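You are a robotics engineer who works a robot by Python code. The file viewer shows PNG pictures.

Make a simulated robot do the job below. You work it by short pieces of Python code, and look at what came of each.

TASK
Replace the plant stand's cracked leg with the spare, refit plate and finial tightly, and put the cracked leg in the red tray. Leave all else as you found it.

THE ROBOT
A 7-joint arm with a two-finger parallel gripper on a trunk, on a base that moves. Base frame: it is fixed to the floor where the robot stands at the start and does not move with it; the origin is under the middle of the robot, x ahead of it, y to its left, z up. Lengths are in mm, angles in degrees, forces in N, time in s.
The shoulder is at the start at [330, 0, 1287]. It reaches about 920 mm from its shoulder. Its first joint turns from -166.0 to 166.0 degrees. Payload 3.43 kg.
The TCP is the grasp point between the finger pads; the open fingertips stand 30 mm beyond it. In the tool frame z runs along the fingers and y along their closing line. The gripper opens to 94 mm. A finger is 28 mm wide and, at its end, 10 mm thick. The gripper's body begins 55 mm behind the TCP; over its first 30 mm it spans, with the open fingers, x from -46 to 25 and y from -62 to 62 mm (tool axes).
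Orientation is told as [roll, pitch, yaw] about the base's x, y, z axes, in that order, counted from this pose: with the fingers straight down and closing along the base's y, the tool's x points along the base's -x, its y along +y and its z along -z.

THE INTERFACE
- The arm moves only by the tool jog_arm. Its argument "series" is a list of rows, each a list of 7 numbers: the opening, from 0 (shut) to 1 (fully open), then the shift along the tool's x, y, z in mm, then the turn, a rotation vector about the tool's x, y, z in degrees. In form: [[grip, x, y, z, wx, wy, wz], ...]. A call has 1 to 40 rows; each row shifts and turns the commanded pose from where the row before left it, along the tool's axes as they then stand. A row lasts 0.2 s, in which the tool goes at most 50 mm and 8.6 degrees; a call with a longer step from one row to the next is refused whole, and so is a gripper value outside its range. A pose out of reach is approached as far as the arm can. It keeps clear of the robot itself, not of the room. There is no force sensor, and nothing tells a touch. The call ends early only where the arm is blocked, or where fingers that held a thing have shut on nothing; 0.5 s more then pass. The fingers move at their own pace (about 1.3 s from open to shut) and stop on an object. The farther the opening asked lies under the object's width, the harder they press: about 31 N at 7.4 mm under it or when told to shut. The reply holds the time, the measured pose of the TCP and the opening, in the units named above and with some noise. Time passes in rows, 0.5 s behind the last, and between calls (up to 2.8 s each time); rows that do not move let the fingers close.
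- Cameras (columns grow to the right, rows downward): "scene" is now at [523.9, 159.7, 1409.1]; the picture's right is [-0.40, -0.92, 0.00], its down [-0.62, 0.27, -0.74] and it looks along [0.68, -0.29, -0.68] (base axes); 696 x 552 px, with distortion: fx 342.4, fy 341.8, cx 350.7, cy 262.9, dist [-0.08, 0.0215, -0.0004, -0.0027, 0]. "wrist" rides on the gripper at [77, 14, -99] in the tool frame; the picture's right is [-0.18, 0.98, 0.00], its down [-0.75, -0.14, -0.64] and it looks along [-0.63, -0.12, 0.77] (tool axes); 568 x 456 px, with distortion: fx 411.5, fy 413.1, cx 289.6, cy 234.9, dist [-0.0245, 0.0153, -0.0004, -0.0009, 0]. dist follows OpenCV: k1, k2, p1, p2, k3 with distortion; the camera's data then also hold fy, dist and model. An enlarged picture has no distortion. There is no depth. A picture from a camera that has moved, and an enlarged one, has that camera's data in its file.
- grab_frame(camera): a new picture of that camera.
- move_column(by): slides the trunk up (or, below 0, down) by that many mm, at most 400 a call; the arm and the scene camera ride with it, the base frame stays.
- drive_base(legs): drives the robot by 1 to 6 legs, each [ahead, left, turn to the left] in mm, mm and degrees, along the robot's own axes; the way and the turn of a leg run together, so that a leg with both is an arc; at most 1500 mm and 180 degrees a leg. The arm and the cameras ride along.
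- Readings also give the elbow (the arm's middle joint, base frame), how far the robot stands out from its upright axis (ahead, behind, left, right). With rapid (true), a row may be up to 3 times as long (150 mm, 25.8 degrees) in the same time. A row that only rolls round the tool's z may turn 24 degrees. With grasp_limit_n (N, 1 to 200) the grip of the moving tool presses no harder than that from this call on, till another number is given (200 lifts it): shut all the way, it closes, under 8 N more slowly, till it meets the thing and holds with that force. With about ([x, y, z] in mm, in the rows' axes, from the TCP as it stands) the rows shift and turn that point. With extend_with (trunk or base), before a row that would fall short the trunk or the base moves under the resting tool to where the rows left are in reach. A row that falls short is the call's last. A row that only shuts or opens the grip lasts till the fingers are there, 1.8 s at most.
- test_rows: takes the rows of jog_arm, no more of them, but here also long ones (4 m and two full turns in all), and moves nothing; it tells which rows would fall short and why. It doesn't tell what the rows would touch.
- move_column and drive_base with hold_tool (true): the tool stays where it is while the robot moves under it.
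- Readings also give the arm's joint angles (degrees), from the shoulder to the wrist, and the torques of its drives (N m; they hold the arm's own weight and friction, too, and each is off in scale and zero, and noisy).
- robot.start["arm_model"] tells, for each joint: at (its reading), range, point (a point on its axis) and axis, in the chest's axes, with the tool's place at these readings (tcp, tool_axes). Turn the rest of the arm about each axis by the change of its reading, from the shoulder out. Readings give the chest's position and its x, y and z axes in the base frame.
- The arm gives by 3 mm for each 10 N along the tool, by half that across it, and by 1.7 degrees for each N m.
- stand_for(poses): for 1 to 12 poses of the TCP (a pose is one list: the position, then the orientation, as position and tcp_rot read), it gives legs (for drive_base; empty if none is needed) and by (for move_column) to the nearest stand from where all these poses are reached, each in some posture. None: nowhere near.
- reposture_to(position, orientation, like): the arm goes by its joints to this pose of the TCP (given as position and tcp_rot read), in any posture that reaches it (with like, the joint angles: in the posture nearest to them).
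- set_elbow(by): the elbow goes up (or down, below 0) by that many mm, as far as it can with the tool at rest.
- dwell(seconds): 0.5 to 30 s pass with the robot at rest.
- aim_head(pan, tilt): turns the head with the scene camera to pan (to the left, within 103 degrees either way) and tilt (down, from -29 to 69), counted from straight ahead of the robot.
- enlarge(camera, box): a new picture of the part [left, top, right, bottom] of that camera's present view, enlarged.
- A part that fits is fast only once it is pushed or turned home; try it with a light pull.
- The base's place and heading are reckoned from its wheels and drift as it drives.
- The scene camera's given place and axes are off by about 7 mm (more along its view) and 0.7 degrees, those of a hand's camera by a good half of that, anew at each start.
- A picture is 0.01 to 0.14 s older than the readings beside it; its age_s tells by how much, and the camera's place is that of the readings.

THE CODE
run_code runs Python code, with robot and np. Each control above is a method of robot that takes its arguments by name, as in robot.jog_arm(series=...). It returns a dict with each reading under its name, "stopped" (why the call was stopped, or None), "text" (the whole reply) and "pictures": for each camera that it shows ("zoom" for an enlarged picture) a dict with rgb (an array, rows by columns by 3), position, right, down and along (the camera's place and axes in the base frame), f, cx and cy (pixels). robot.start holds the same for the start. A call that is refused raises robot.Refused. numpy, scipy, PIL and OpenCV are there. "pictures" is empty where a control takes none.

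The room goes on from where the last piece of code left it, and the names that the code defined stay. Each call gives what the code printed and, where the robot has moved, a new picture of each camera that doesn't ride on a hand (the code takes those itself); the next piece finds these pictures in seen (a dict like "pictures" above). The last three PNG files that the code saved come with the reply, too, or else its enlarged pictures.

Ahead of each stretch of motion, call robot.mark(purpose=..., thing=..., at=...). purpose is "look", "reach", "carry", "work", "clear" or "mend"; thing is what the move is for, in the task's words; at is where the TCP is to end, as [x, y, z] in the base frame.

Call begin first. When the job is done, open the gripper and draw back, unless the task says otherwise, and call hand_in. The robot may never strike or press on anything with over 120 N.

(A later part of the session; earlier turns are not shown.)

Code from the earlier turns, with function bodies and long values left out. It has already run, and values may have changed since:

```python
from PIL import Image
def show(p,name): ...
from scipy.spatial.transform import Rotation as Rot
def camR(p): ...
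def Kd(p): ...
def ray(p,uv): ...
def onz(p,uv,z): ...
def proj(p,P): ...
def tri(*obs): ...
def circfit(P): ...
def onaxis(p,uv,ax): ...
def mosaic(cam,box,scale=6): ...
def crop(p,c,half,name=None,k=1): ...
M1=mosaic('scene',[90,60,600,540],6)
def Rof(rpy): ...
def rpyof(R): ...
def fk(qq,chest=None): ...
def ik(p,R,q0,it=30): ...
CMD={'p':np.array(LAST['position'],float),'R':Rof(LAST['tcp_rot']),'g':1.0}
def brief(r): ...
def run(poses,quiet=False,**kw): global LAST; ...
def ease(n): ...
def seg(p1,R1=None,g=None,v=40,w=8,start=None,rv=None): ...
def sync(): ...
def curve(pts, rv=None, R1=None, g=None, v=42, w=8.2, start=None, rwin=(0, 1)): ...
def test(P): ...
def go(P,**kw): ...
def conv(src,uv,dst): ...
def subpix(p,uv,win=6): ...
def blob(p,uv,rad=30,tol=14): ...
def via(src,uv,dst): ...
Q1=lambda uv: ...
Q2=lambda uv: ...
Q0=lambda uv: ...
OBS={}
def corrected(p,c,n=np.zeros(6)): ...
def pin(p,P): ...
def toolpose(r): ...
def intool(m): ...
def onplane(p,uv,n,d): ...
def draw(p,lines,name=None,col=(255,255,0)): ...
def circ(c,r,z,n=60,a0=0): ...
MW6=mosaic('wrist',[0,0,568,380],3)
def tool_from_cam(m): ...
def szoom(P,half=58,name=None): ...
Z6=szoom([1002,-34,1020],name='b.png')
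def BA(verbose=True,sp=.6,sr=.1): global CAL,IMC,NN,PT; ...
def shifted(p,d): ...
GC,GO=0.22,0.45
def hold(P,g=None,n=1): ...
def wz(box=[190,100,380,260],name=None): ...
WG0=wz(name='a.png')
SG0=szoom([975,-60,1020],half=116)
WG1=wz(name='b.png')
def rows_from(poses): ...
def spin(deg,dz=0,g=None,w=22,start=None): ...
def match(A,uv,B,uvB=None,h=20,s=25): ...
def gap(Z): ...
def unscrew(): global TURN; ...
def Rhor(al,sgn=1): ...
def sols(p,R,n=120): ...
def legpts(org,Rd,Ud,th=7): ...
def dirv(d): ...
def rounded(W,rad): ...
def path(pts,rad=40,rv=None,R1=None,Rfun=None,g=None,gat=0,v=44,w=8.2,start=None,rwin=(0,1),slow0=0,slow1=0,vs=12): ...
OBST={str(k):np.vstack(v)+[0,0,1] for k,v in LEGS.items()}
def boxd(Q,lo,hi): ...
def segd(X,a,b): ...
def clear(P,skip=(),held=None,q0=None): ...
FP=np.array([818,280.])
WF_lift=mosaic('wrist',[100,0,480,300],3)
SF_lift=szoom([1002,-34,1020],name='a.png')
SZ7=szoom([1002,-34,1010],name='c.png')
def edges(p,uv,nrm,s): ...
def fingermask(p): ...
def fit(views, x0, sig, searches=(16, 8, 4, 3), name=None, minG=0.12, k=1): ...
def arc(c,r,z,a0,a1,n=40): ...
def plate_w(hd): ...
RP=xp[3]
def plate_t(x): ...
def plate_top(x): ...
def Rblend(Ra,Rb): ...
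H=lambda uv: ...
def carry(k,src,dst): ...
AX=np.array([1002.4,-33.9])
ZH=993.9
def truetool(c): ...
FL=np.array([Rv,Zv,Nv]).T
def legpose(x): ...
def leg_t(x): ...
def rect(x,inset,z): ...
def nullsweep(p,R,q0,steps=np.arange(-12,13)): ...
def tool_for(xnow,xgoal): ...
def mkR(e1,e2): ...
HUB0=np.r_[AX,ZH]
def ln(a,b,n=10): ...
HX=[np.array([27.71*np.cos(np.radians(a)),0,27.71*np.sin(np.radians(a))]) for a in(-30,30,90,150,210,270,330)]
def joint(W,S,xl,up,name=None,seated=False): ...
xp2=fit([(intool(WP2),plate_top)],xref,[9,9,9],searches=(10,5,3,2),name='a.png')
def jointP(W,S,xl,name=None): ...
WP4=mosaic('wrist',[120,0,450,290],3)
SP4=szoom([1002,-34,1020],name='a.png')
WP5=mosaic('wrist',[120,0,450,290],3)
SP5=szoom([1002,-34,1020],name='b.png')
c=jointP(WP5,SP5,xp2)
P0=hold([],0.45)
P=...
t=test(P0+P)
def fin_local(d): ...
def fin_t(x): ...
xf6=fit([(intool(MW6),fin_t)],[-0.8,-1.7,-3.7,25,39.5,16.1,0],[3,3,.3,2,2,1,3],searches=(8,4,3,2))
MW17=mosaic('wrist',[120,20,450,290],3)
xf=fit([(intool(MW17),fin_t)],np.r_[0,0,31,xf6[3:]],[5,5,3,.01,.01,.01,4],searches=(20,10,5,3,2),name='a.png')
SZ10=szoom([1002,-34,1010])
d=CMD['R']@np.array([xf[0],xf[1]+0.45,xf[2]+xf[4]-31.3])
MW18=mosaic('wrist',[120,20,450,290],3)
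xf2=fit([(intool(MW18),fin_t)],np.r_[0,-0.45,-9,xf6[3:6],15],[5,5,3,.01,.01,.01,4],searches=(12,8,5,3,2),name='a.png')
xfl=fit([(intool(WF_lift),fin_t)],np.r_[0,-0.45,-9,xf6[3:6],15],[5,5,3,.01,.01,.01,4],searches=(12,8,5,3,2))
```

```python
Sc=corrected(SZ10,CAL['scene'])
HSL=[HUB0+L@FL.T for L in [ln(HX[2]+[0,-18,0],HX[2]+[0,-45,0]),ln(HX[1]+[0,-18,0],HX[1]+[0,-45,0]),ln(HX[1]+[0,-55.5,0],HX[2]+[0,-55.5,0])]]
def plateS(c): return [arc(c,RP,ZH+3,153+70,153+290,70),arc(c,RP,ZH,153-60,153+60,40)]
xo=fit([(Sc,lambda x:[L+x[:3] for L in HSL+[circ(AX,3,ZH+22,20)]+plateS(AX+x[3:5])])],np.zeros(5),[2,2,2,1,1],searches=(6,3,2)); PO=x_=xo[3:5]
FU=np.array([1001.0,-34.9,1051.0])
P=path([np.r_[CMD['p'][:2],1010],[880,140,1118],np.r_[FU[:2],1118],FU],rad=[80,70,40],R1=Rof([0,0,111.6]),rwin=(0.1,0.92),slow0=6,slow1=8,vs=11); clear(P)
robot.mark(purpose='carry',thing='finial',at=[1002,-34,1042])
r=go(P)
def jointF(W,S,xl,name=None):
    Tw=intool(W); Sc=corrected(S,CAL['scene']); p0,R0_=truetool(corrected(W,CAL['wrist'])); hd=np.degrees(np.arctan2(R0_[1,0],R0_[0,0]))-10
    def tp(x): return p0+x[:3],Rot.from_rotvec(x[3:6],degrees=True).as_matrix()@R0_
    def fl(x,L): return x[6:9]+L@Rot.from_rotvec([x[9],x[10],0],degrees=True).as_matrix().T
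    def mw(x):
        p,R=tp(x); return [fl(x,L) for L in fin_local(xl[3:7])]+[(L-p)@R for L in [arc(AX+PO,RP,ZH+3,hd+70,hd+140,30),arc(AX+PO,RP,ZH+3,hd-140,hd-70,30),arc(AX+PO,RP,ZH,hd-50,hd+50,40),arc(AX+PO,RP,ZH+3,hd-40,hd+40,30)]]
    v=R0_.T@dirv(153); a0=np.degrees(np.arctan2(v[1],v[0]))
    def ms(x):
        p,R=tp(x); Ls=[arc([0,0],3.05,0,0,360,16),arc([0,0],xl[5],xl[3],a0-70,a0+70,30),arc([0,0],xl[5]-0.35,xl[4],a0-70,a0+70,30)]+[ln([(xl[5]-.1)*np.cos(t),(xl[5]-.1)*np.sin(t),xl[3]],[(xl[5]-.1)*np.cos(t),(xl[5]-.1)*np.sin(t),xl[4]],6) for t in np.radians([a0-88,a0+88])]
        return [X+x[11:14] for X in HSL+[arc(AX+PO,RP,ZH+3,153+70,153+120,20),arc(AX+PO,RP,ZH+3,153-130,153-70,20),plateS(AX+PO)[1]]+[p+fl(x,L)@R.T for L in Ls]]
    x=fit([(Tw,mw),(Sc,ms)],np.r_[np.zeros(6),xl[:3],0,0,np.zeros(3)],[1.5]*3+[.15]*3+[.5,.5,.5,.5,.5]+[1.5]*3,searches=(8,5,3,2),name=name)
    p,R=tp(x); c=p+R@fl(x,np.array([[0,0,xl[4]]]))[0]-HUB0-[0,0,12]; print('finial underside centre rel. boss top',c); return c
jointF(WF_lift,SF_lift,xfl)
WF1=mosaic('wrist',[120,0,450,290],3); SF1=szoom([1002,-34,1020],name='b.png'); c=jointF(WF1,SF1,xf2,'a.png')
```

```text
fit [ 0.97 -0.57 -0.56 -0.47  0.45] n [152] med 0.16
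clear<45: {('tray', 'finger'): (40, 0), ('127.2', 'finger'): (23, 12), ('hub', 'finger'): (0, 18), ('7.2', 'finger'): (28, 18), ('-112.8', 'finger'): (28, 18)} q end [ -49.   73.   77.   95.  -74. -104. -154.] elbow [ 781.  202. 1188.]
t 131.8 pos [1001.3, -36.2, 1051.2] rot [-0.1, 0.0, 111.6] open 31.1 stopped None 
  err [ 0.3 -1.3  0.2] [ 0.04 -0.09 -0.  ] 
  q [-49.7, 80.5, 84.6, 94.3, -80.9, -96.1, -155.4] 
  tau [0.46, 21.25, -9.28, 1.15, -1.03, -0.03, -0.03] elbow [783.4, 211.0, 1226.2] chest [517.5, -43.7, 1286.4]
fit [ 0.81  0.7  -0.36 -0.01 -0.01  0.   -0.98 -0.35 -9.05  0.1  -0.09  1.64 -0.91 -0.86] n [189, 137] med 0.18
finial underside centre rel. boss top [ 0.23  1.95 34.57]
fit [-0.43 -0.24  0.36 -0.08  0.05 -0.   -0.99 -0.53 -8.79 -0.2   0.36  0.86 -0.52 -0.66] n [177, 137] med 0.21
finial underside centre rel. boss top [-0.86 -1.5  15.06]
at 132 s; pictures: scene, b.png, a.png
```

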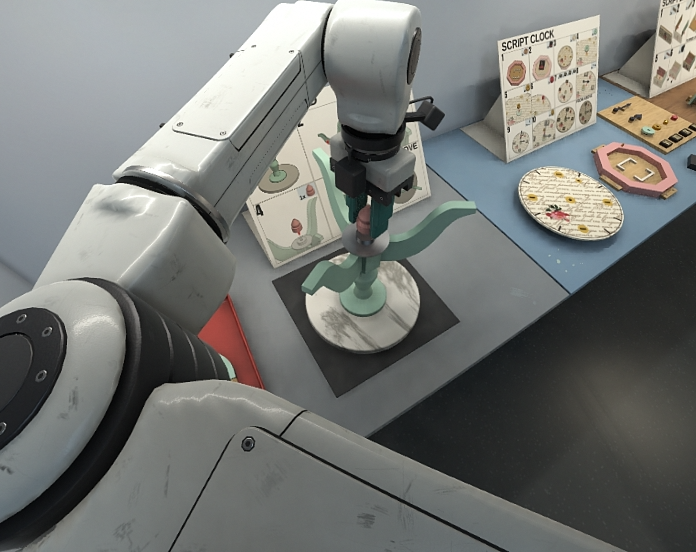

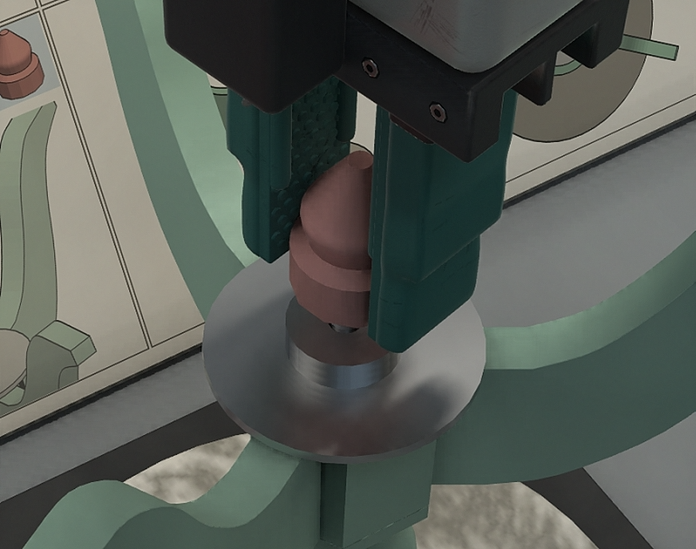

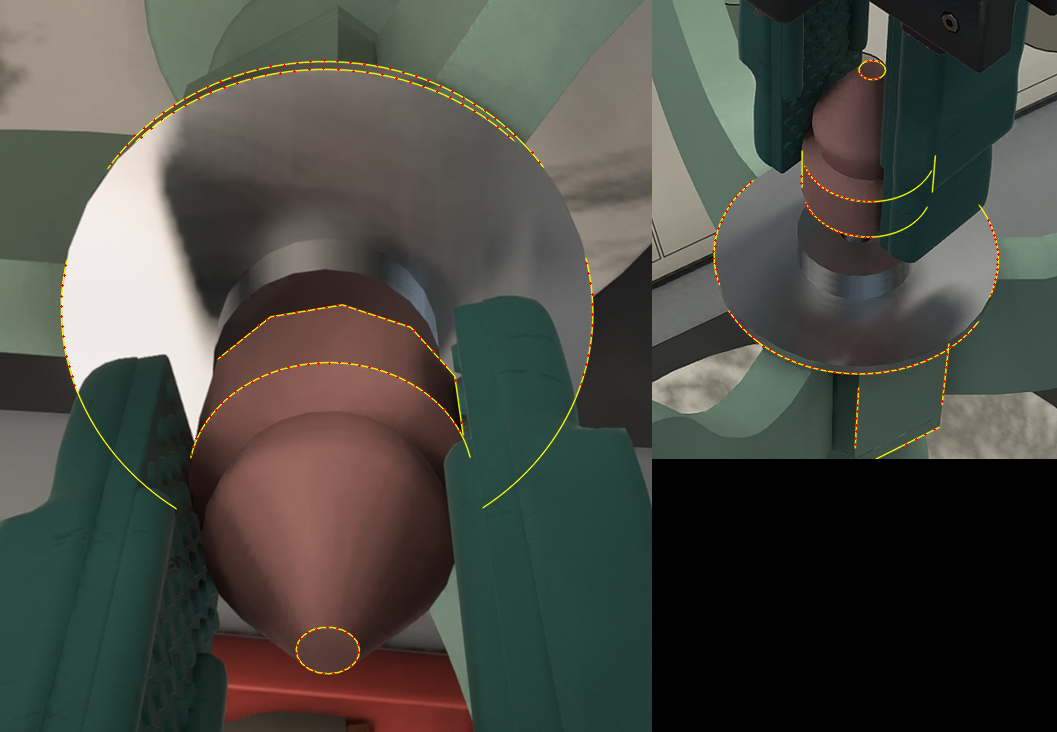

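```python
d=np.r_[-c[:2],0]
P=[(CMD['p']+d+[0,0,-2],CMD['R'],CMD['g'])]; P+=seg(CMD['p']+d+[0,0,-11],v=3.5,start=P[-1])
r=go(P)
WF2=mosaic('wrist',[120,0,450,290],3); SF2=szoom([1002,-34,1020],name='b.png'); c=jointF(WF2,SF2,xf2,'a.png')
```

```text
t 133.0 pos [1002.1, -34.9, 1041.4] rot [-0.2, 0.2, 111.5] open 31.1 stopped None 
  err [ 0.24 -1.5   1.4 ] [-0.11 -0.26 -0.1 ] 
  q [-50.1, 79.5, 85.1, 94.2, -79.8, -95.3, -154.9] 
  tau [-0.51, 19.64, -7.68, 0.67, -0.92, -0.65, -0.05] elbow [781.7, 211.0, 1222.4] chest [517.5, -43.8, 1286.4]
fit [-0.06  0.35 -1.27 -0.08  0.03  0.   -0.67 -0.46 -8.65 -0.09 -0.02  0.89 -0.46 -0.66] n [177, 135] med 0.19
finial underside centre rel. boss top [ 0.2  -0.06  4.88]
at 133 s; pictures: scene, b.png, a.png
```

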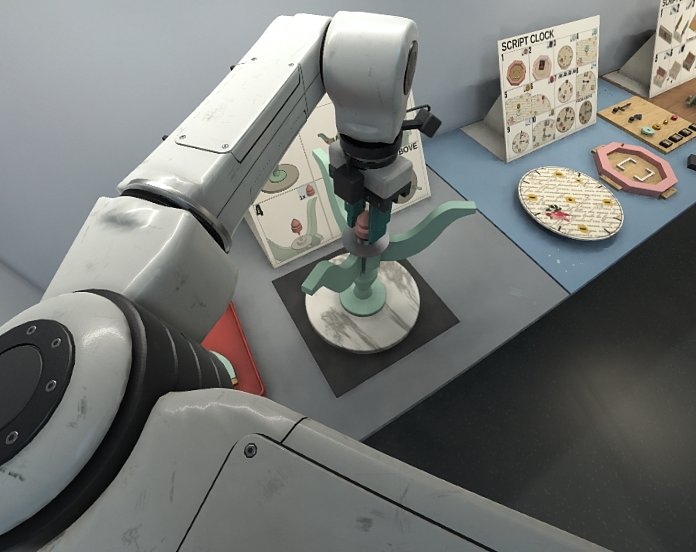

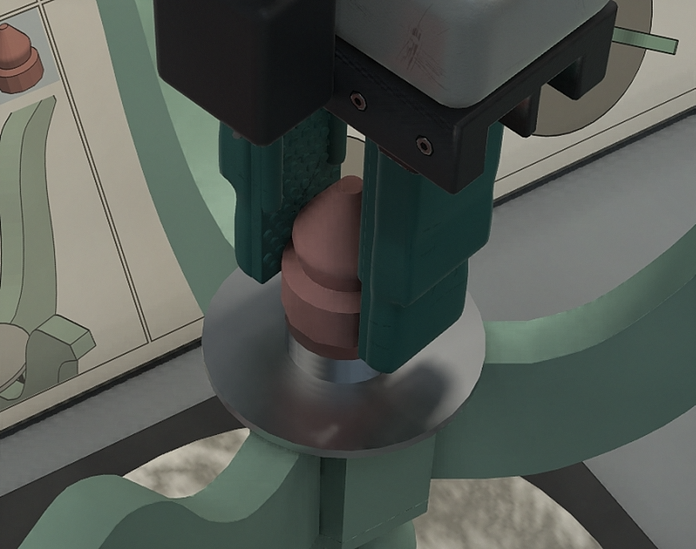

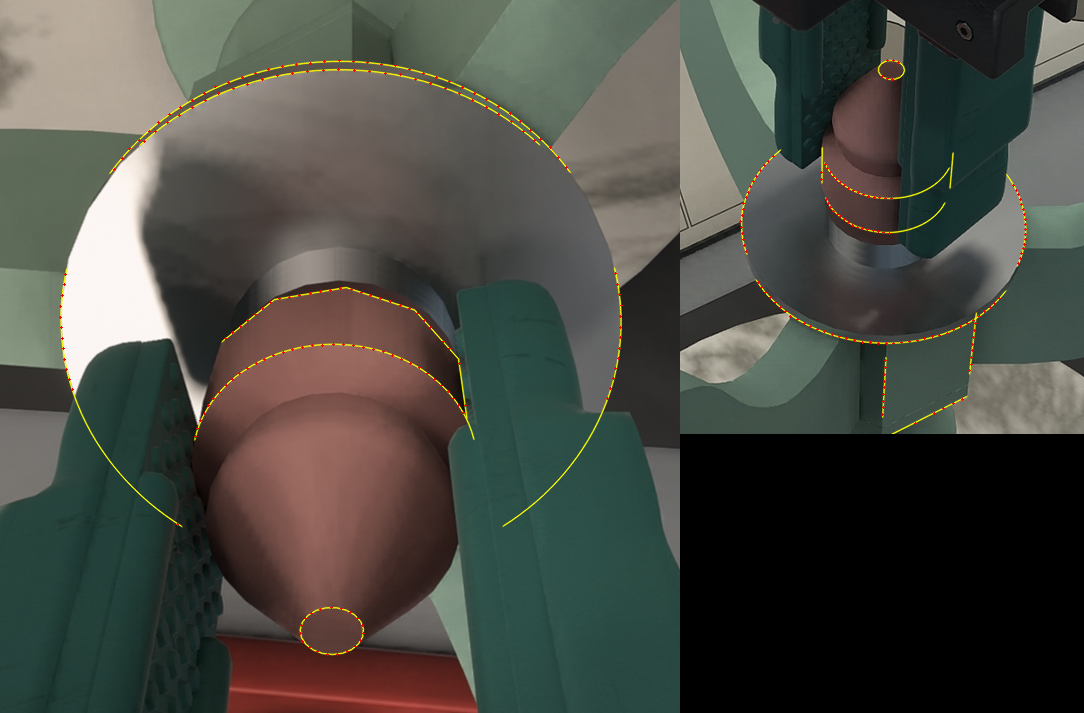

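```python
robot.mark(purpose='work',thing='finial',at=[1002,-34,1036])
r=go(spin(-300,-1.5)); SCR=300
def meas(name='a.png'):
    W=mosaic('wrist',[120,0,450,290],3); S=szoom([1002,-34,1020],name='b.png')
    xl=fit([(intool(W),fin_t)],np.r_[0,-0.45,-9,xf6[3:6],15],[5,5,3,.01,.01,.01,8],searches=(14,8,5,3,2)); return jointF(W,S,xl,name),xl,W,S
c,xl,W,S=meas()
print('at the start:'); jointF(MW6,Z6,xf6)
```

```text
t 136.7 pos [1003.1, -33.9, 1041.7] rot [0.0, 0.0, 171.1] open 31.1 stopped None 
  err [ 1.24 -0.5   3.2 ] [-0.   0.  -0.5] 
  q [-50.0, 84.2, 90.4, 93.7, -84.2, -89.9, 144.8] 
  tau [-0.11, 19.91, -8.29, 0.03, -0.55, 0.04, -0.02] elbow [784.2, 214.4, 1252.2] chest [517.4, -43.5, 1286.8]
fit [-0.61 -0.38 -8.79 27.1  40.22 16.04 14.27] n [83] med 0.23
fit [ 0.73  0.2   0.52  0.01  0.01 -0.   -0.74 -0.39 -8.65  0.02  0.13  0.98 -0.59 -0.81] n [175, 157] med 0.24
finial underside centre rel. boss top [0.3  0.01 3.83]
at the start:
fit [-0.22 -0.26 -0.2  -0.02  0.07  0.   -0.7  -1.71 -3.78  0.16 -0.01  1.26 -0.86 -0.43] n [177, 165] med 0.2
finial underside centre rel. boss top [-0.4   0.43 -0.16]
at 137 s; pictures: scene, b.png, a.png
```

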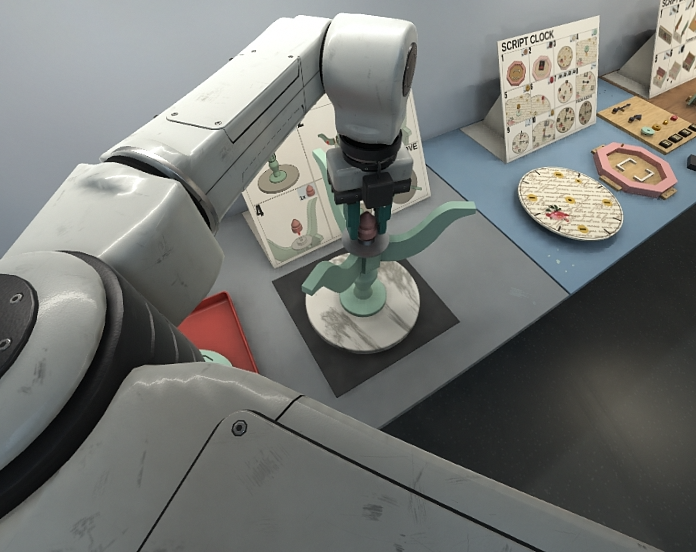

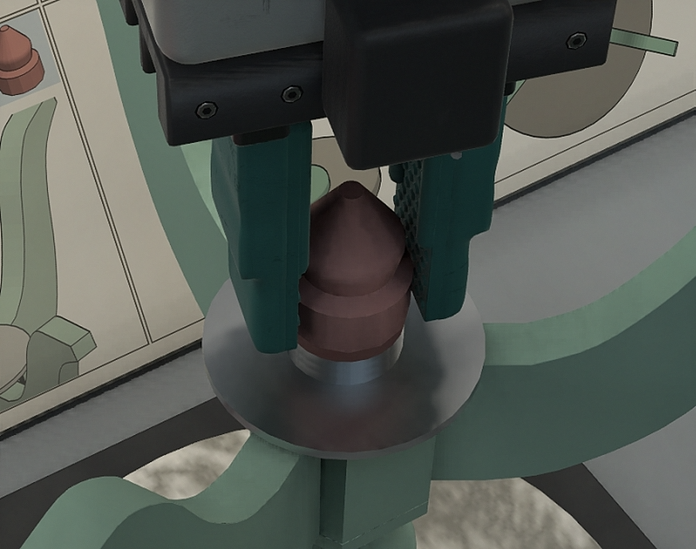

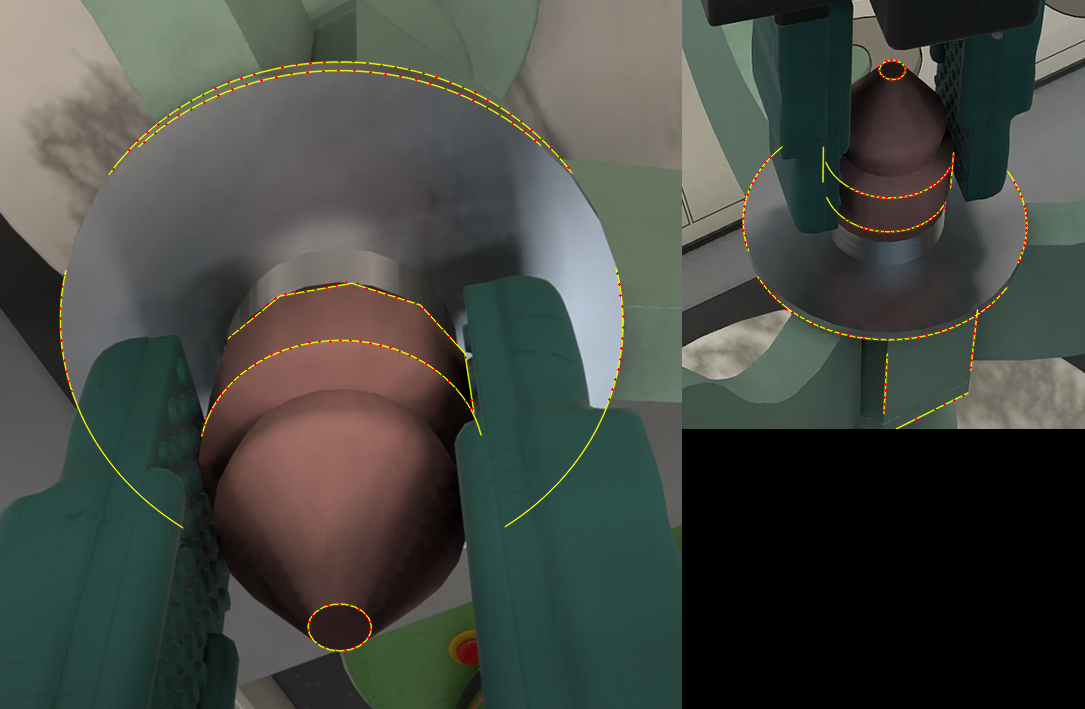

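```python
FXY=CMD['p'][:2].copy()
def screw(deg,gapnow):
    global SCR
    z0=1036.4+gapnow
    P=hold([],GO); P+=spin(300,z0-CMD['p'][2],start=P[-1]); P=hold(P,GC); P+=spin(-deg,-deg/360*1.25-0.3,start=P[-1])
    go(P); SCR+=deg
for k in range(3):
    g0=c[2]; screw(300,g0); c,xl,W,S=meas(); print(SCR,g0-c[2])
    if not 0.75<g0-c[2]<1.35 or c[2]<1.15: break
```

```text
t 144.9 pos [1002.4, -34.4, 1040.4] rot [0.0, -0.1, 171.5] open 30.0 stopped None 
  err [ 0.54 -1.    1.51] [ 0.01  0.1  -0.1 ] 
  q [-50.1, 84.1, 90.4, 93.8, -84.1, -90.1, 144.5] 
  tau [0.11, 20.83, -9.07, 0.14, -0.76, 0.01, -0.04] elbow [783.5, 216.5, 1251.3] chest [517.5, -43.4, 1286.9]
fit [ 0.28 -0.38 -8.71 27.1  40.22 16.04 14.25] n [76] med 0.24
fit [-0.08  0.45  1.26  0.03  0.02 -0.    0.11 -0.41 -8.52 -0.03  0.15  0.81 -0.43 -0.58] n [166, 154] med 0.23
finial underside centre rel. boss top [ 0.24 -0.    2.77]
600 1.0594576967069997
t 153.6 pos [1002.8, -33.0, 1039.0] rot [0.2, 0.2, 171.3] open 30.0 stopped None 
  err [0.94 0.4  1.17] [-0.23 -0.17 -0.3 ] 
  q [-50.1, 84.6, 91.0, 93.8, -84.5, -89.1, 144.6] 
  tau [0.2, 20.55, -9.15, 0.28, -0.95, 0.0, -0.05] elbow [786.8, 213.4, 1252.3] chest [517.5, -43.4, 1286.4]
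fit [-0.56 -0.38 -8.65 27.1  40.22 16.04 14.56] n [77] med 0.15
fit [-0.28 -0.82 -0.12 -0.05 -0.01  0.   -0.33 -0.31 -8.94  0.12 -0.18  0.92 -0.49 -0.72] n [145, 156] med 0.21
finial underside centre rel. boss top [-0.35  0.25  2.41]
900 0.3614739875806663
at 154 s; pictures: scene, b.png, a.png
```

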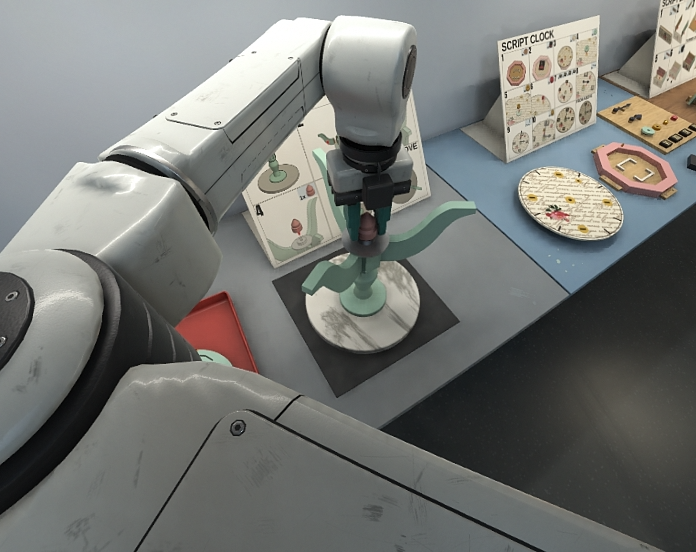

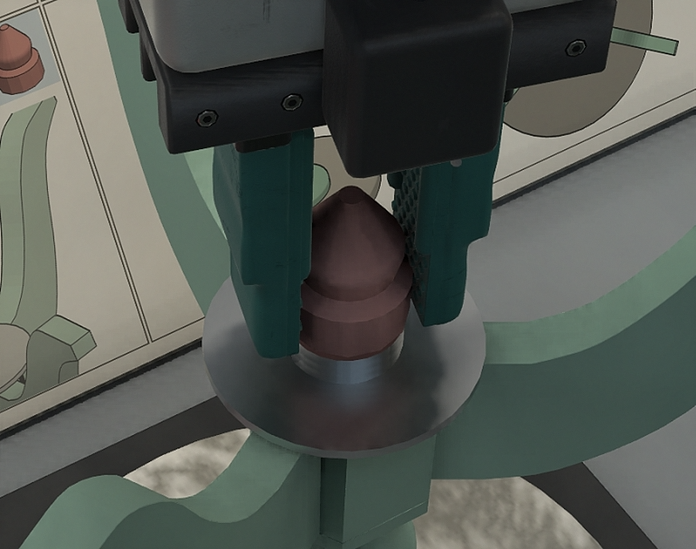

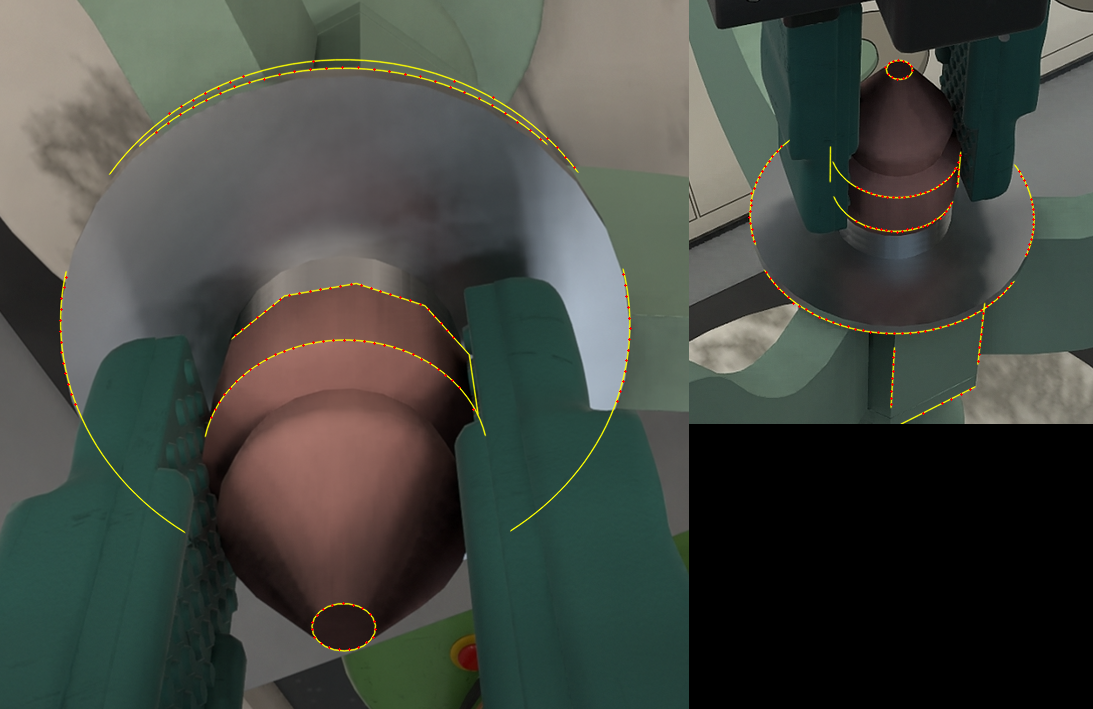

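```python
def gapS(S,g0,po=None):
    po=PO if po is None else po; Sc=corrected(S,CAL['scene'])
    def m(x):
        zb=ZH+12+x[3]; return [L+x[:3] for L in HSL+[arc(AX+po,RP,ZH,153-60,153+60,40),arc(AX+po,RP,ZH+3,153+70,153+110,20),arc(AX+po,RP,ZH+3,153-120,153-70,20),arc(AX,16.04,zb+13.1,153-45,153+70,30),circ(AX,3.05,zb+40.2,16)]]
    return fit([(Sc,m)],[1,-.5,-.6,g0],[2,2,2,2],searches=(6,3,2))[3]
print(gapS(Z6,0,po=np.array([0,.2])),gapS(SF2,4.9)); g=gapS(S,1.8); print(g)
assert 1.4<g<2.1
screw(300,g); S=szoom([1002,-34,1020],name='b.png'); g=gapS(S,g-1.04); print(SCR,g); wz(name='a.png');
```

```text
fit [ 1.02 -0.7  -0.76 -0.17] n [135] med 0.21
fit [ 0.98 -0.52 -0.79  5.04] n [117] med 0.14
-0.16989160129861633 5.042257249311946
fit [ 1.06 -0.54 -0.93  1.97] n [138] med 0.16
1.965127653575727
t 162.0 pos [1002.2, -33.8, 1037.5] rot [0.1, 0.1, 171.4] open 30.8 stopped None 
  err [ 0.34 -0.4   0.48] [-0.11 -0.08 -0.2 ] 
  q [-50.0, 84.1, 90.8, 93.8, -84.0, -89.6, 144.6] 
  tau [-0.48, 20.86, -9.45, 0.57, -0.79, 0.25, -0.03] elbow [783.7, 215.2, 1247.8] chest [518.0, -42.7, 1285.9]
fit [ 1.09 -0.55 -0.95  0.96] n [136] med 0.15
1200 0.9553010020759939
at 162 s; pictures: scene, b.png, a.png
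```

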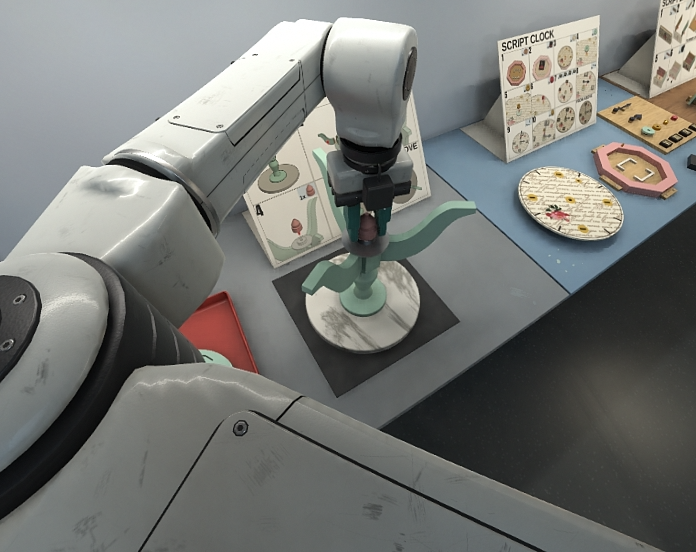

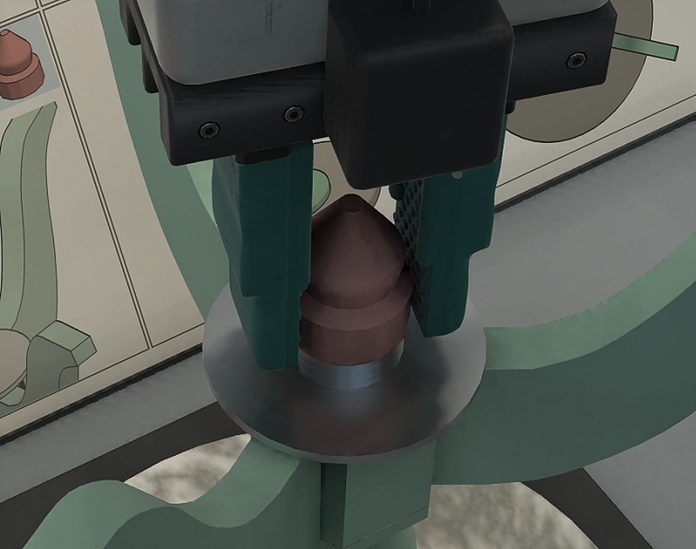

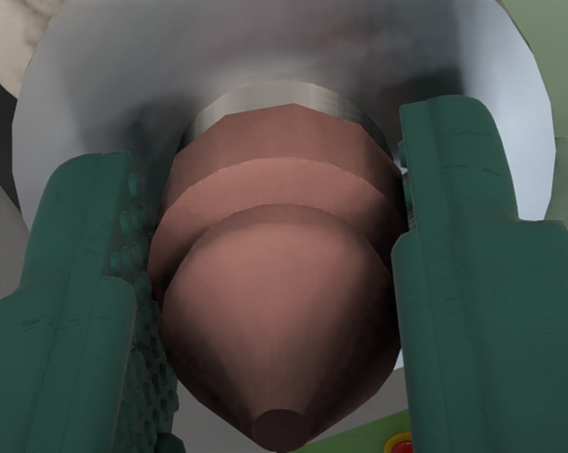

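```python
def standrot(name=None):
    Z=szoom([975,-60,1020],half=116,name=name); Zc=corrected(Z,CAL['scene']); R0c=corrected(SG0,CAL['scene']); out=[]
    def sh(X):
        a=pin(R0c,X)[0]; b=pin(Zc,X)[0]; m=match(SG0,a,Z,uvB=b,h=12,s=30); return m[0]-b,m[1],b
    bg=sh(PT['mat2'])[0]
    for k in('Lb','Cn'):
        d,sc,b=sh(PT[k]); X=onz(Zc,b+d-bg,PT[k][2]); out.append((round(float(np.degrees(np.arctan2(*(X[:2]-AX)[::-1])-np.arctan2(*(PT[k][:2]-AX)[::-1]))),2),round(sc,2)))
    return out
print(standrot())
screw(220,g-0.5); print(SCR,standrot())
def facet():
    W=wz(name='a.png'); return fit([(intool(W),fin_t)],np.r_[0,-0.45,-9,xf6[3:6],15],[5,5,3,.01,.01,.01,8],searches=(14,8,5,3,2))[6]
facet()
for k in range(6):
    r=go(spin(-15,-0.05,w=8)); SCR+=15; sr=standrot('b.png'); f=facet(); print(SCR,sr,f)
    if abs(r['joint torques'][6]+0.06)>0.15 or abs(sr[0][0])>0.6 or abs(f-14.5)>3: break
```

```text
[(-0.06, 0.94), (0.11, 0.95)]
t 169.6 pos [1001.8, -34.9, 1036.4] rot [0.1, 0.1, -108.6] open 30.3 stopped None 
  err [-0.06 -1.5   0.61] [ 0.06 -0.13 -0.2 ] 
  q [-50.0, 83.0, 89.9, 94.0, -82.8, -90.6, 64.6] 
  tau [-0.34, 20.93, -8.01, 1.74, -1.19, -0.82, -0.03] elbow [784.3, 215.4, 1244.7] chest [518.0, -43.7, 1287.5]
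1420 [(-0.06, 0.95), (0.16, 0.96)]
fit [ 0.58 -0.37 -9.83 27.1  40.22 16.04 14.84] n [72] med 0.16
t 170.4 pos [1001.7, -34.8, 1036.4] rot [0.0, 0.1, -123.7] open 30.3 stopped None 
  err [-0.16 -1.4   0.66] [ 0.08 -0.06 -0.3 ] 
  q [-50.0, 83.0, 89.9, 94.0, -82.9, -90.5, 79.6] 
  tau [-0.01, 21.9, -9.5, 0.9, -0.84, -0.21, -0.11] elbow [784.3, 215.4, 1244.7] chest [517.9, -43.7, 1287.4]
fit [ 0.58 -0.38 -9.85 27.1  40.22 16.04 14.72] n [74] med 0.16
1435 [(-0.05, 0.96), (0.17, 0.97)] 14.724429390554182
t 171.3 pos [1003.3, -33.7, 1036.0] rot [0.0, -0.2, -138.2] open 29.8 stopped None 
  err [ 1.44 -0.3   0.31] [-0.13  0.15  0.2 ] 
  q [-50.1, 83.8, 90.7, 93.7, -83.8, -89.7, 94.2] 
  tau [-0.06, 21.9, -9.96, 0.73, -0.85, -0.01, 0.19] elbow [783.5, 213.4, 1247.0] chest [517.9, -43.7, 1287.1]
fit [ -0.07  -0.34 -10.02  27.1   40.22  16.04  11.78] n [72] med 0.16
1450 [(-0.07, 0.95), (0.12, 0.96)] 11.780292092022409
at 171 s; pictures: scene, b.png, a.png
```

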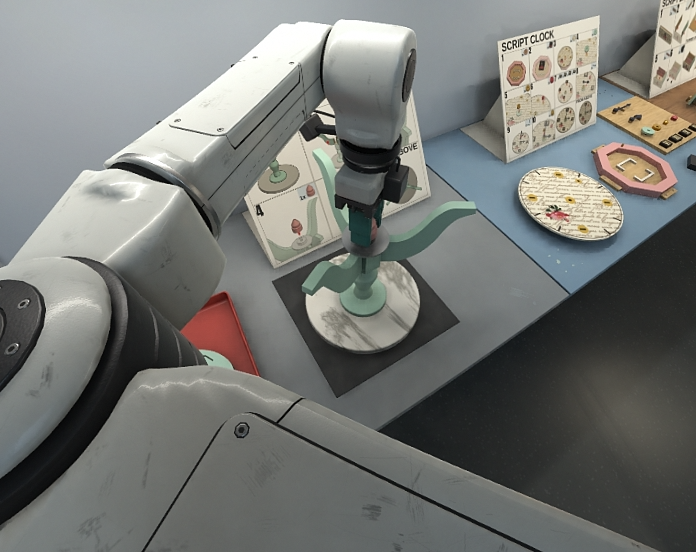

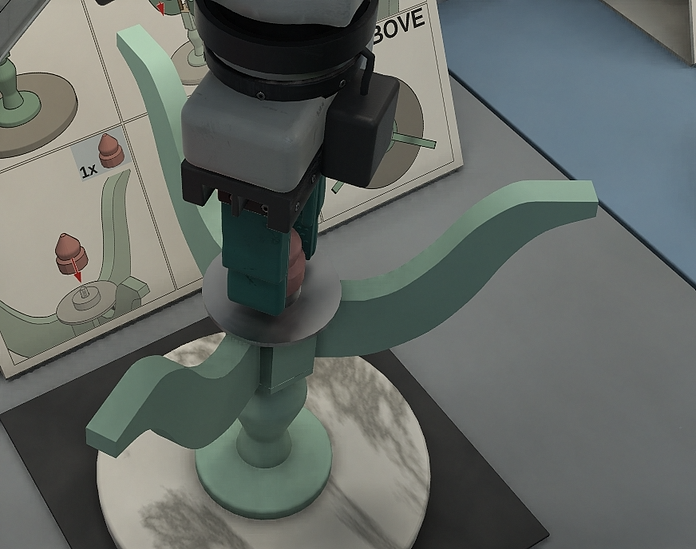

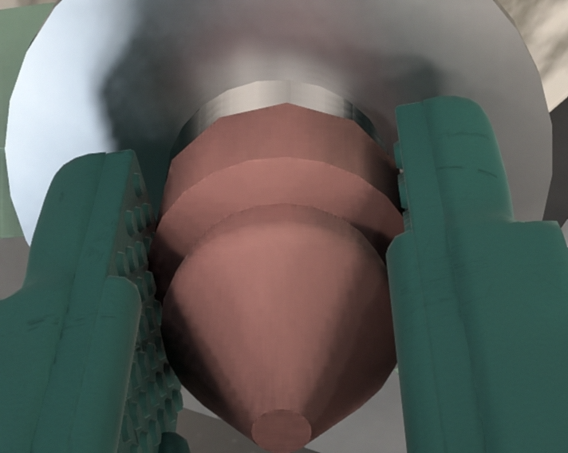

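```python
fprev=f
for k in range(2):
    r=go(spin(-7,0,w=8)); SCR+=7; sr=standrot('b.png'); W=wz(name='a.png')
    f=fit([(intool(W),fin_t)],np.r_[0,-0.45,-10,xf6[3:6],fprev-3],[5,5,3,.01,.01,.01,8],searches=(14,8,5,3,2))[6]; print(SCR,sr,f,'finial turned',7-(fprev-f)); dturn=7-(fprev-f); fprev=f
    if abs(sr[0][0])>0.8 or dturn<1.5: break
```

```text
t 171.9 pos [1003.7, -33.4, 1036.0] rot [0.0, 0.1, -144.9] open 29.7 stopped None 
  err [1.84 0.   0.31] [ 0.06 -0.08  0.5 ] 
  q [-50.0, 83.8, 90.6, 93.7, -83.7, -89.7, 101.0] 
  tau [0.54, 21.41, -10.05, 1.8, -1.4, 0.22, 0.27] elbow [783.5, 213.4, 1247.0] chest [518.0, -43.6, 1287.2]
fit [-0.61 -0.36 -9.99 27.1  40.22 16.04  9.6 ] n [70] med 0.18
1457 [(-0.09, 0.93), (0.22, 0.96)] 9.598586444079196 finial turned 4.818294352056787
t 172.5 pos [1003.4, -33.8, 1036.0] rot [0.1, 0.1, -151.8] open 29.8 stopped None 
  err [ 1.54 -0.4   0.31] [-0.04 -0.14  0.6 ] 
  q [-50.1, 83.8, 90.7, 93.8, -83.6, -89.6, 107.7] 
  tau [0.26, 20.62, -9.34, 0.63, -0.88, 0.25, 0.29] elbow [783.5, 213.4, 1247.0] chest [517.8, -43.7, 1287.2]
fit [-0.25 -0.51 -9.79 27.1  40.22 16.04  6.97] n [76] med 0.14
1464 [(-0.06, 0.94), (0.15, 0.98)] 6.965787015158034 finial turned 4.367200571078838
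at 172 s; pictures: scene, b.png, a.png
```

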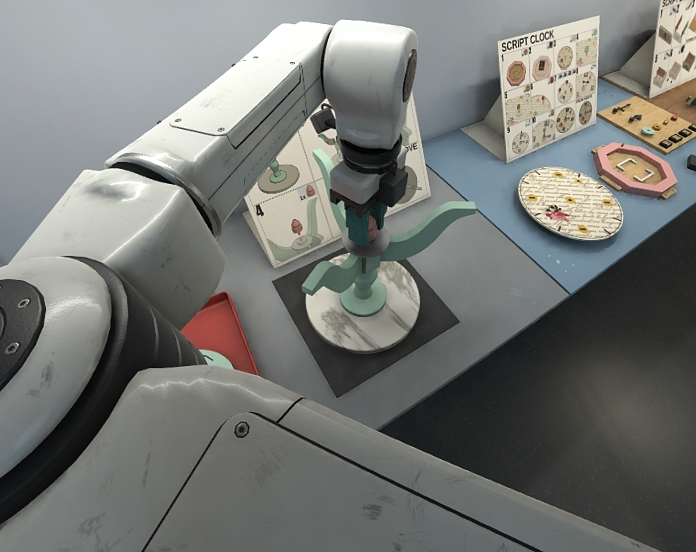

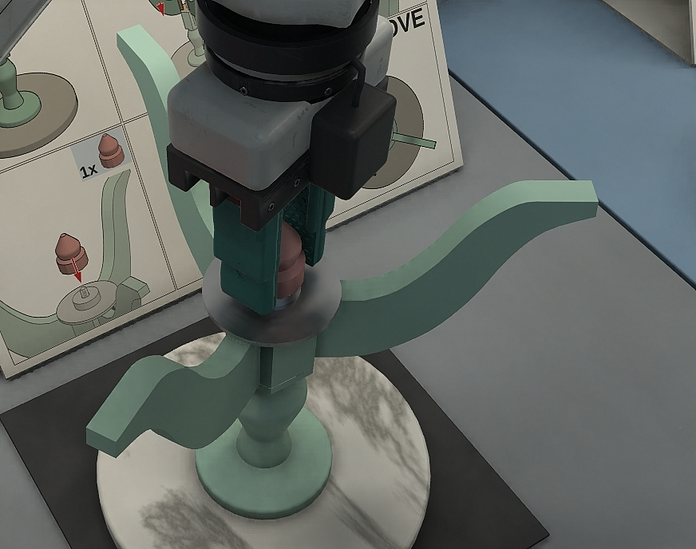

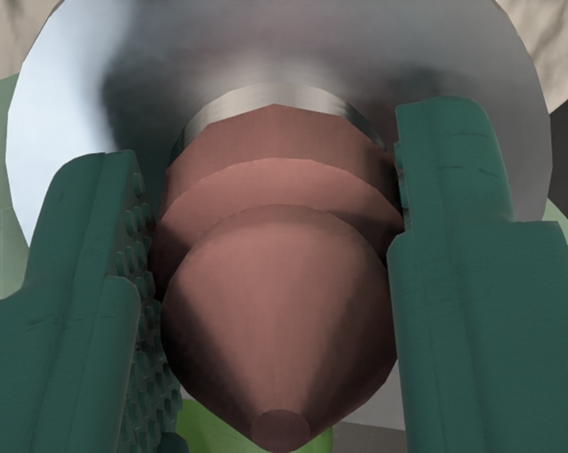

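```python
def facet2(W,f0):
    best=None
    x=fit([(intool(W),fin_t)],np.r_[-0.3,-0.45,-9.9,xf6[3:6],f0],[5,5,3,.01,.01,.01,8],searches=(10,6,4,3,2,2)); return x[6]
for k in range(2):
    r=go(spin(-8,0,g=0.0,w=8.2)); SCR+=8; sr=standrot('b.png'); W=wz(name='a.png')
    f=facet2(W,fprev-4); dturn=8-(fprev-f); fprev=f; print(SCR,sr,f,'finial turned',dturn)
    if abs(sr[0][0])>0.8 or dturn<1.5: break
```

```text
t 173.4 pos [1003.6, -33.6, 1036.0] rot [0.1, 0.1, -159.9] open 30.3 stopped None 
  err [ 1.74 -0.2   0.31] [-0.06 -0.13  0.5 ] 
  q [-50.0, 84.6, 91.4, 93.7, -84.5, -88.8, 115.9] 
  tau [-0.07, 20.06, -9.39, 0.97, -0.94, 0.12, 0.32] elbow [784.7, 217.5, 1249.8] chest [518.4, -44.2, 1286.9]
fit [-0.47 -0.37 -9.91 27.1  40.22 16.04  2.26] n [73] med 0.15
1472 [(-0.08, 0.94), (0.19, 0.97)] 2.255204214523514 finial turned 3.289417199365481
t 174.0 pos [1003.1, -33.7, 1035.9] rot [0.1, 0.1, -168.0] open 30.9 stopped None 
  err [ 1.24 -0.3   0.21] [-0.08 -0.12  0.4 ] 
  q [-50.1, 84.5, 91.4, 93.9, -84.4, -88.8, 123.9] 
  tau [-0.58, 20.56, -8.38, 0.86, -0.88, -0.58, 0.34] elbow [784.7, 217.5, 1249.8] chest [518.4, -44.3, 1286.9]
fit [-0.   -0.38 -9.98 27.1  40.22 16.04 -6.  ] n [78] med 0.18
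1480 [(-0.07, 0.96), (0.14, 0.96)] -5.999805360657611 finial turned -0.2550095751811252
at 174 s; pictures: scene, b.png, a.png
```

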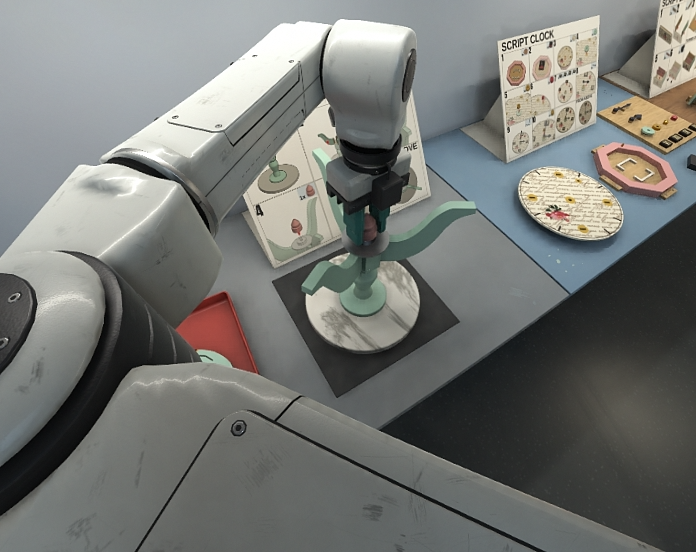

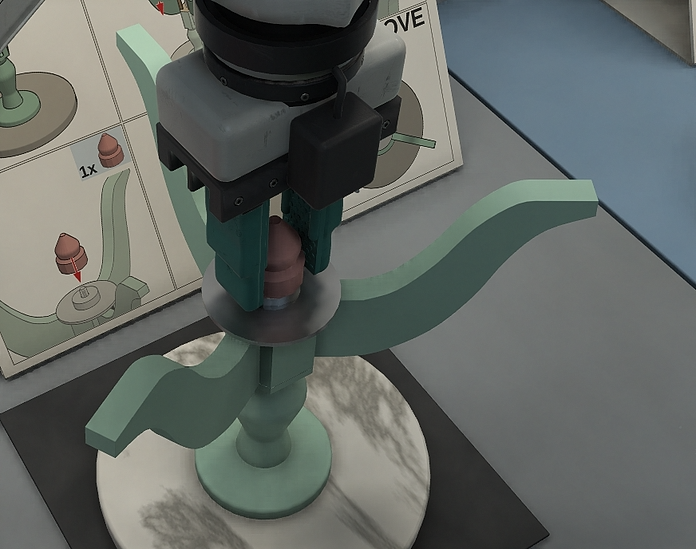

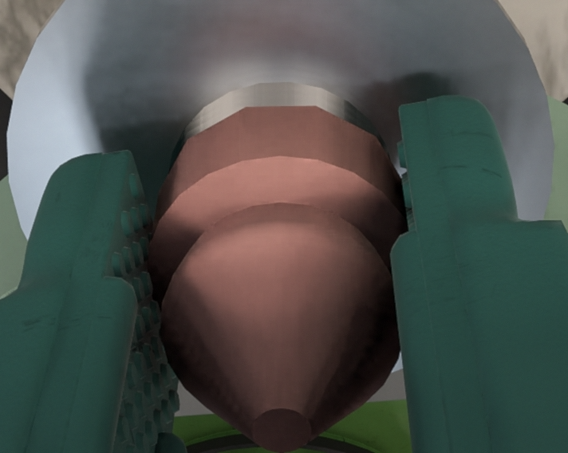

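```python
r=go(spin(-17,0,w=9)); SCR+=17; sr=standrot('b.png'); W=wz(name='a.png')
f=facet2(W,9); print(SCR,sr,f,'world facet angle',(r['tcp_rot'][2]+180-f)%30)
S=szoom([1002,-34,1020]); print(gapS(S,0))
print('first grip, before and after loosening',facet2(WG0,14),facet2(WG1,14))
```

```text
t 174.9 pos [1000.6, -33.1, 1035.7] rot [0.2, 0.1, 174.6] open 30.9 stopped None 
  err [-1.26  0.3   0.01] [-0.21 -0.08 -0.  ] 
  q [-50.2, 84.4, 91.4, 93.9, -84.4, -88.8, 141.3] 
  tau [0.26, 20.47, -8.91, 0.18, -0.79, -0.12, 0.16] elbow [783.6, 213.6, 1251.6] chest [518.3, -44.2, 1286.9]
fit [  0.64  -0.35 -10.24  27.1   40.22  16.04   6.9 ] n [77] med 0.21
1497 [(-0.07, 0.96), (0.18, 0.97)] 6.895381430950693 world facet angle 17.70461856904933
fit [ 1.04 -0.51 -0.98  0.11] n [136] med 0.18
0.11204920183490398
fit [-0.29 -0.38 -8.27 27.1  40.22 16.04 13.99] n [77] med 0.15
fit [-0.21 -0.33 -8.49 27.1  40.22 16.04 13.79] n [77] med 0.2
first grip, before and after loosening 13.989600621679841 13.78822678403463
at 175 s; pictures: scene, b.png, a.png
```

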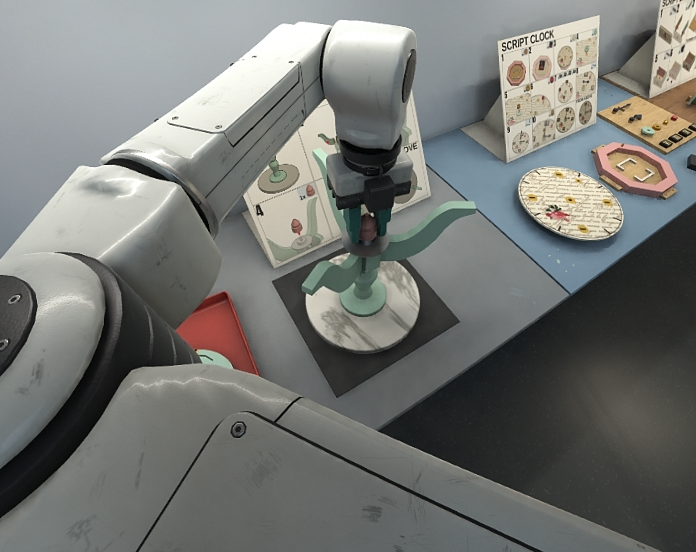

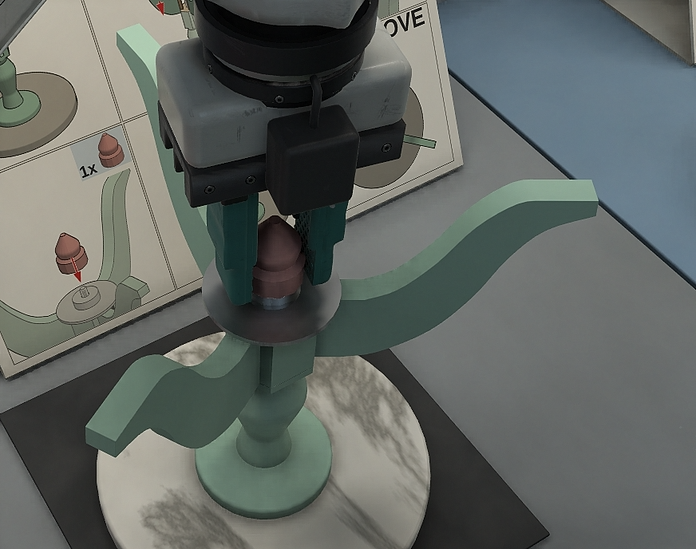

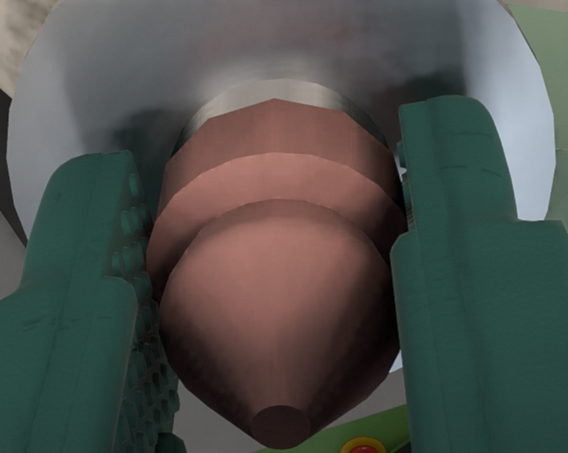

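```python
robot.mark(purpose='clear',thing='finial',at=[925,95,1138])
P0=hold([],0.5)
P=path([np.r_[CMD['p'][:2],1135],[925,95,1138]],rad=40,g=1.0,gat=0.15,slow0=10,vs=16,start=P0[-1]); clear(P)
r=go(P0+P)
ME=mosaic('scene',[90,60,600,540],6); MEc=corrected(ME,CAL['scene']); M1c=corrected(M1,CAL['scene'])
a=crop(M1c,pin(M1c,[1002,-34,1010])[0],(175,190),k=2.5); b=crop(MEc,pin(MEc,[1002,-34,1010])[0],(175,190),k=2.5)
Image.fromarray(np.hstack([a['rgb'],b['rgb']])).save('a.png')
crop(MEc,pin(MEc,[1000,70,900])[0],(1300,1000),'b.png',k=0.5)
for k in['tip','La','Lb','Cn','Cf','mat1','mat2','mat3','frameBR','sheetTL','spot']:
    u=np.array(OBS[k]['M1']); g_=u-[M1['cx'],M1['cy']]+[ME['cx'],ME['cy']]; m=match(M1,u,ME,uvB=g_,h=16,s=20); print(k,(m[0]-g_).round(1),round(m[1],2))
for n,X in dict(tray1=[893,352,830],tray2=[1110,206,830],hub=HUB0+FL@(HX[2]+[0,-55,0])).items():
    u=pin(M1c,np.array(X))[0]; m=match(M1,u,ME,h=25,s=20); print(n,(m[0]-u).round(1),round(m[1],2))
```

```text
clear<45: {('127.2', 'finger'): (17, 0), ('127.2', 'body'): (43, 0), ('7.2', 'finger'): (20, 0), ('hub', 'finger'): (0, 0), ('-112.8', 'finger'): (17, 0)} q end [-72.  91.  82. 105. -93. -97. 152.] elbow [ 667.  297. 1301.]
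t 178.1 pos [925.0, 93.9, 1137.9] rot [0.2, 0.4, 174.5] open 93.4 stopped None 
  err [ 0.  -1.1 -0.1] [-0.24 -0.38 -0.1 ] 
  q [-70.3, 81.3, 73.3, 105.4, -85.8, -107.9, 152.1] 
  tau [0.59, 19.98, -8.51, 0.22, -1.04, -0.16, -0.1] elbow [679.1, 291.5, 1243.8] chest [518.5, -44.5, 1287.0]
tip [-0.9  1.5] 0.93
La [-0.9  1.8] 0.96
Lb [-0.9  1.6] 0.97
Cn [-0.9  0.7] 0.92
Cf [-1.8  1. ] 0.99
mat1 [-0.   0.9] 0.99
mat2 [-0.4  1. ] 0.97
mat3 [0.1 1. ] 0.99
frameBR [-0.2  0.9] 0.97
sheetTL [0.7 2.6] 0.35
spot [1.2 0.4] 0.97
tray1 [0.7 1.1] 0.95
tray2 [0.1 1. ] 0.98
hub [-0.8  1. ] 0.87
at 178 s; pictures: scene, a.png, b.png
```

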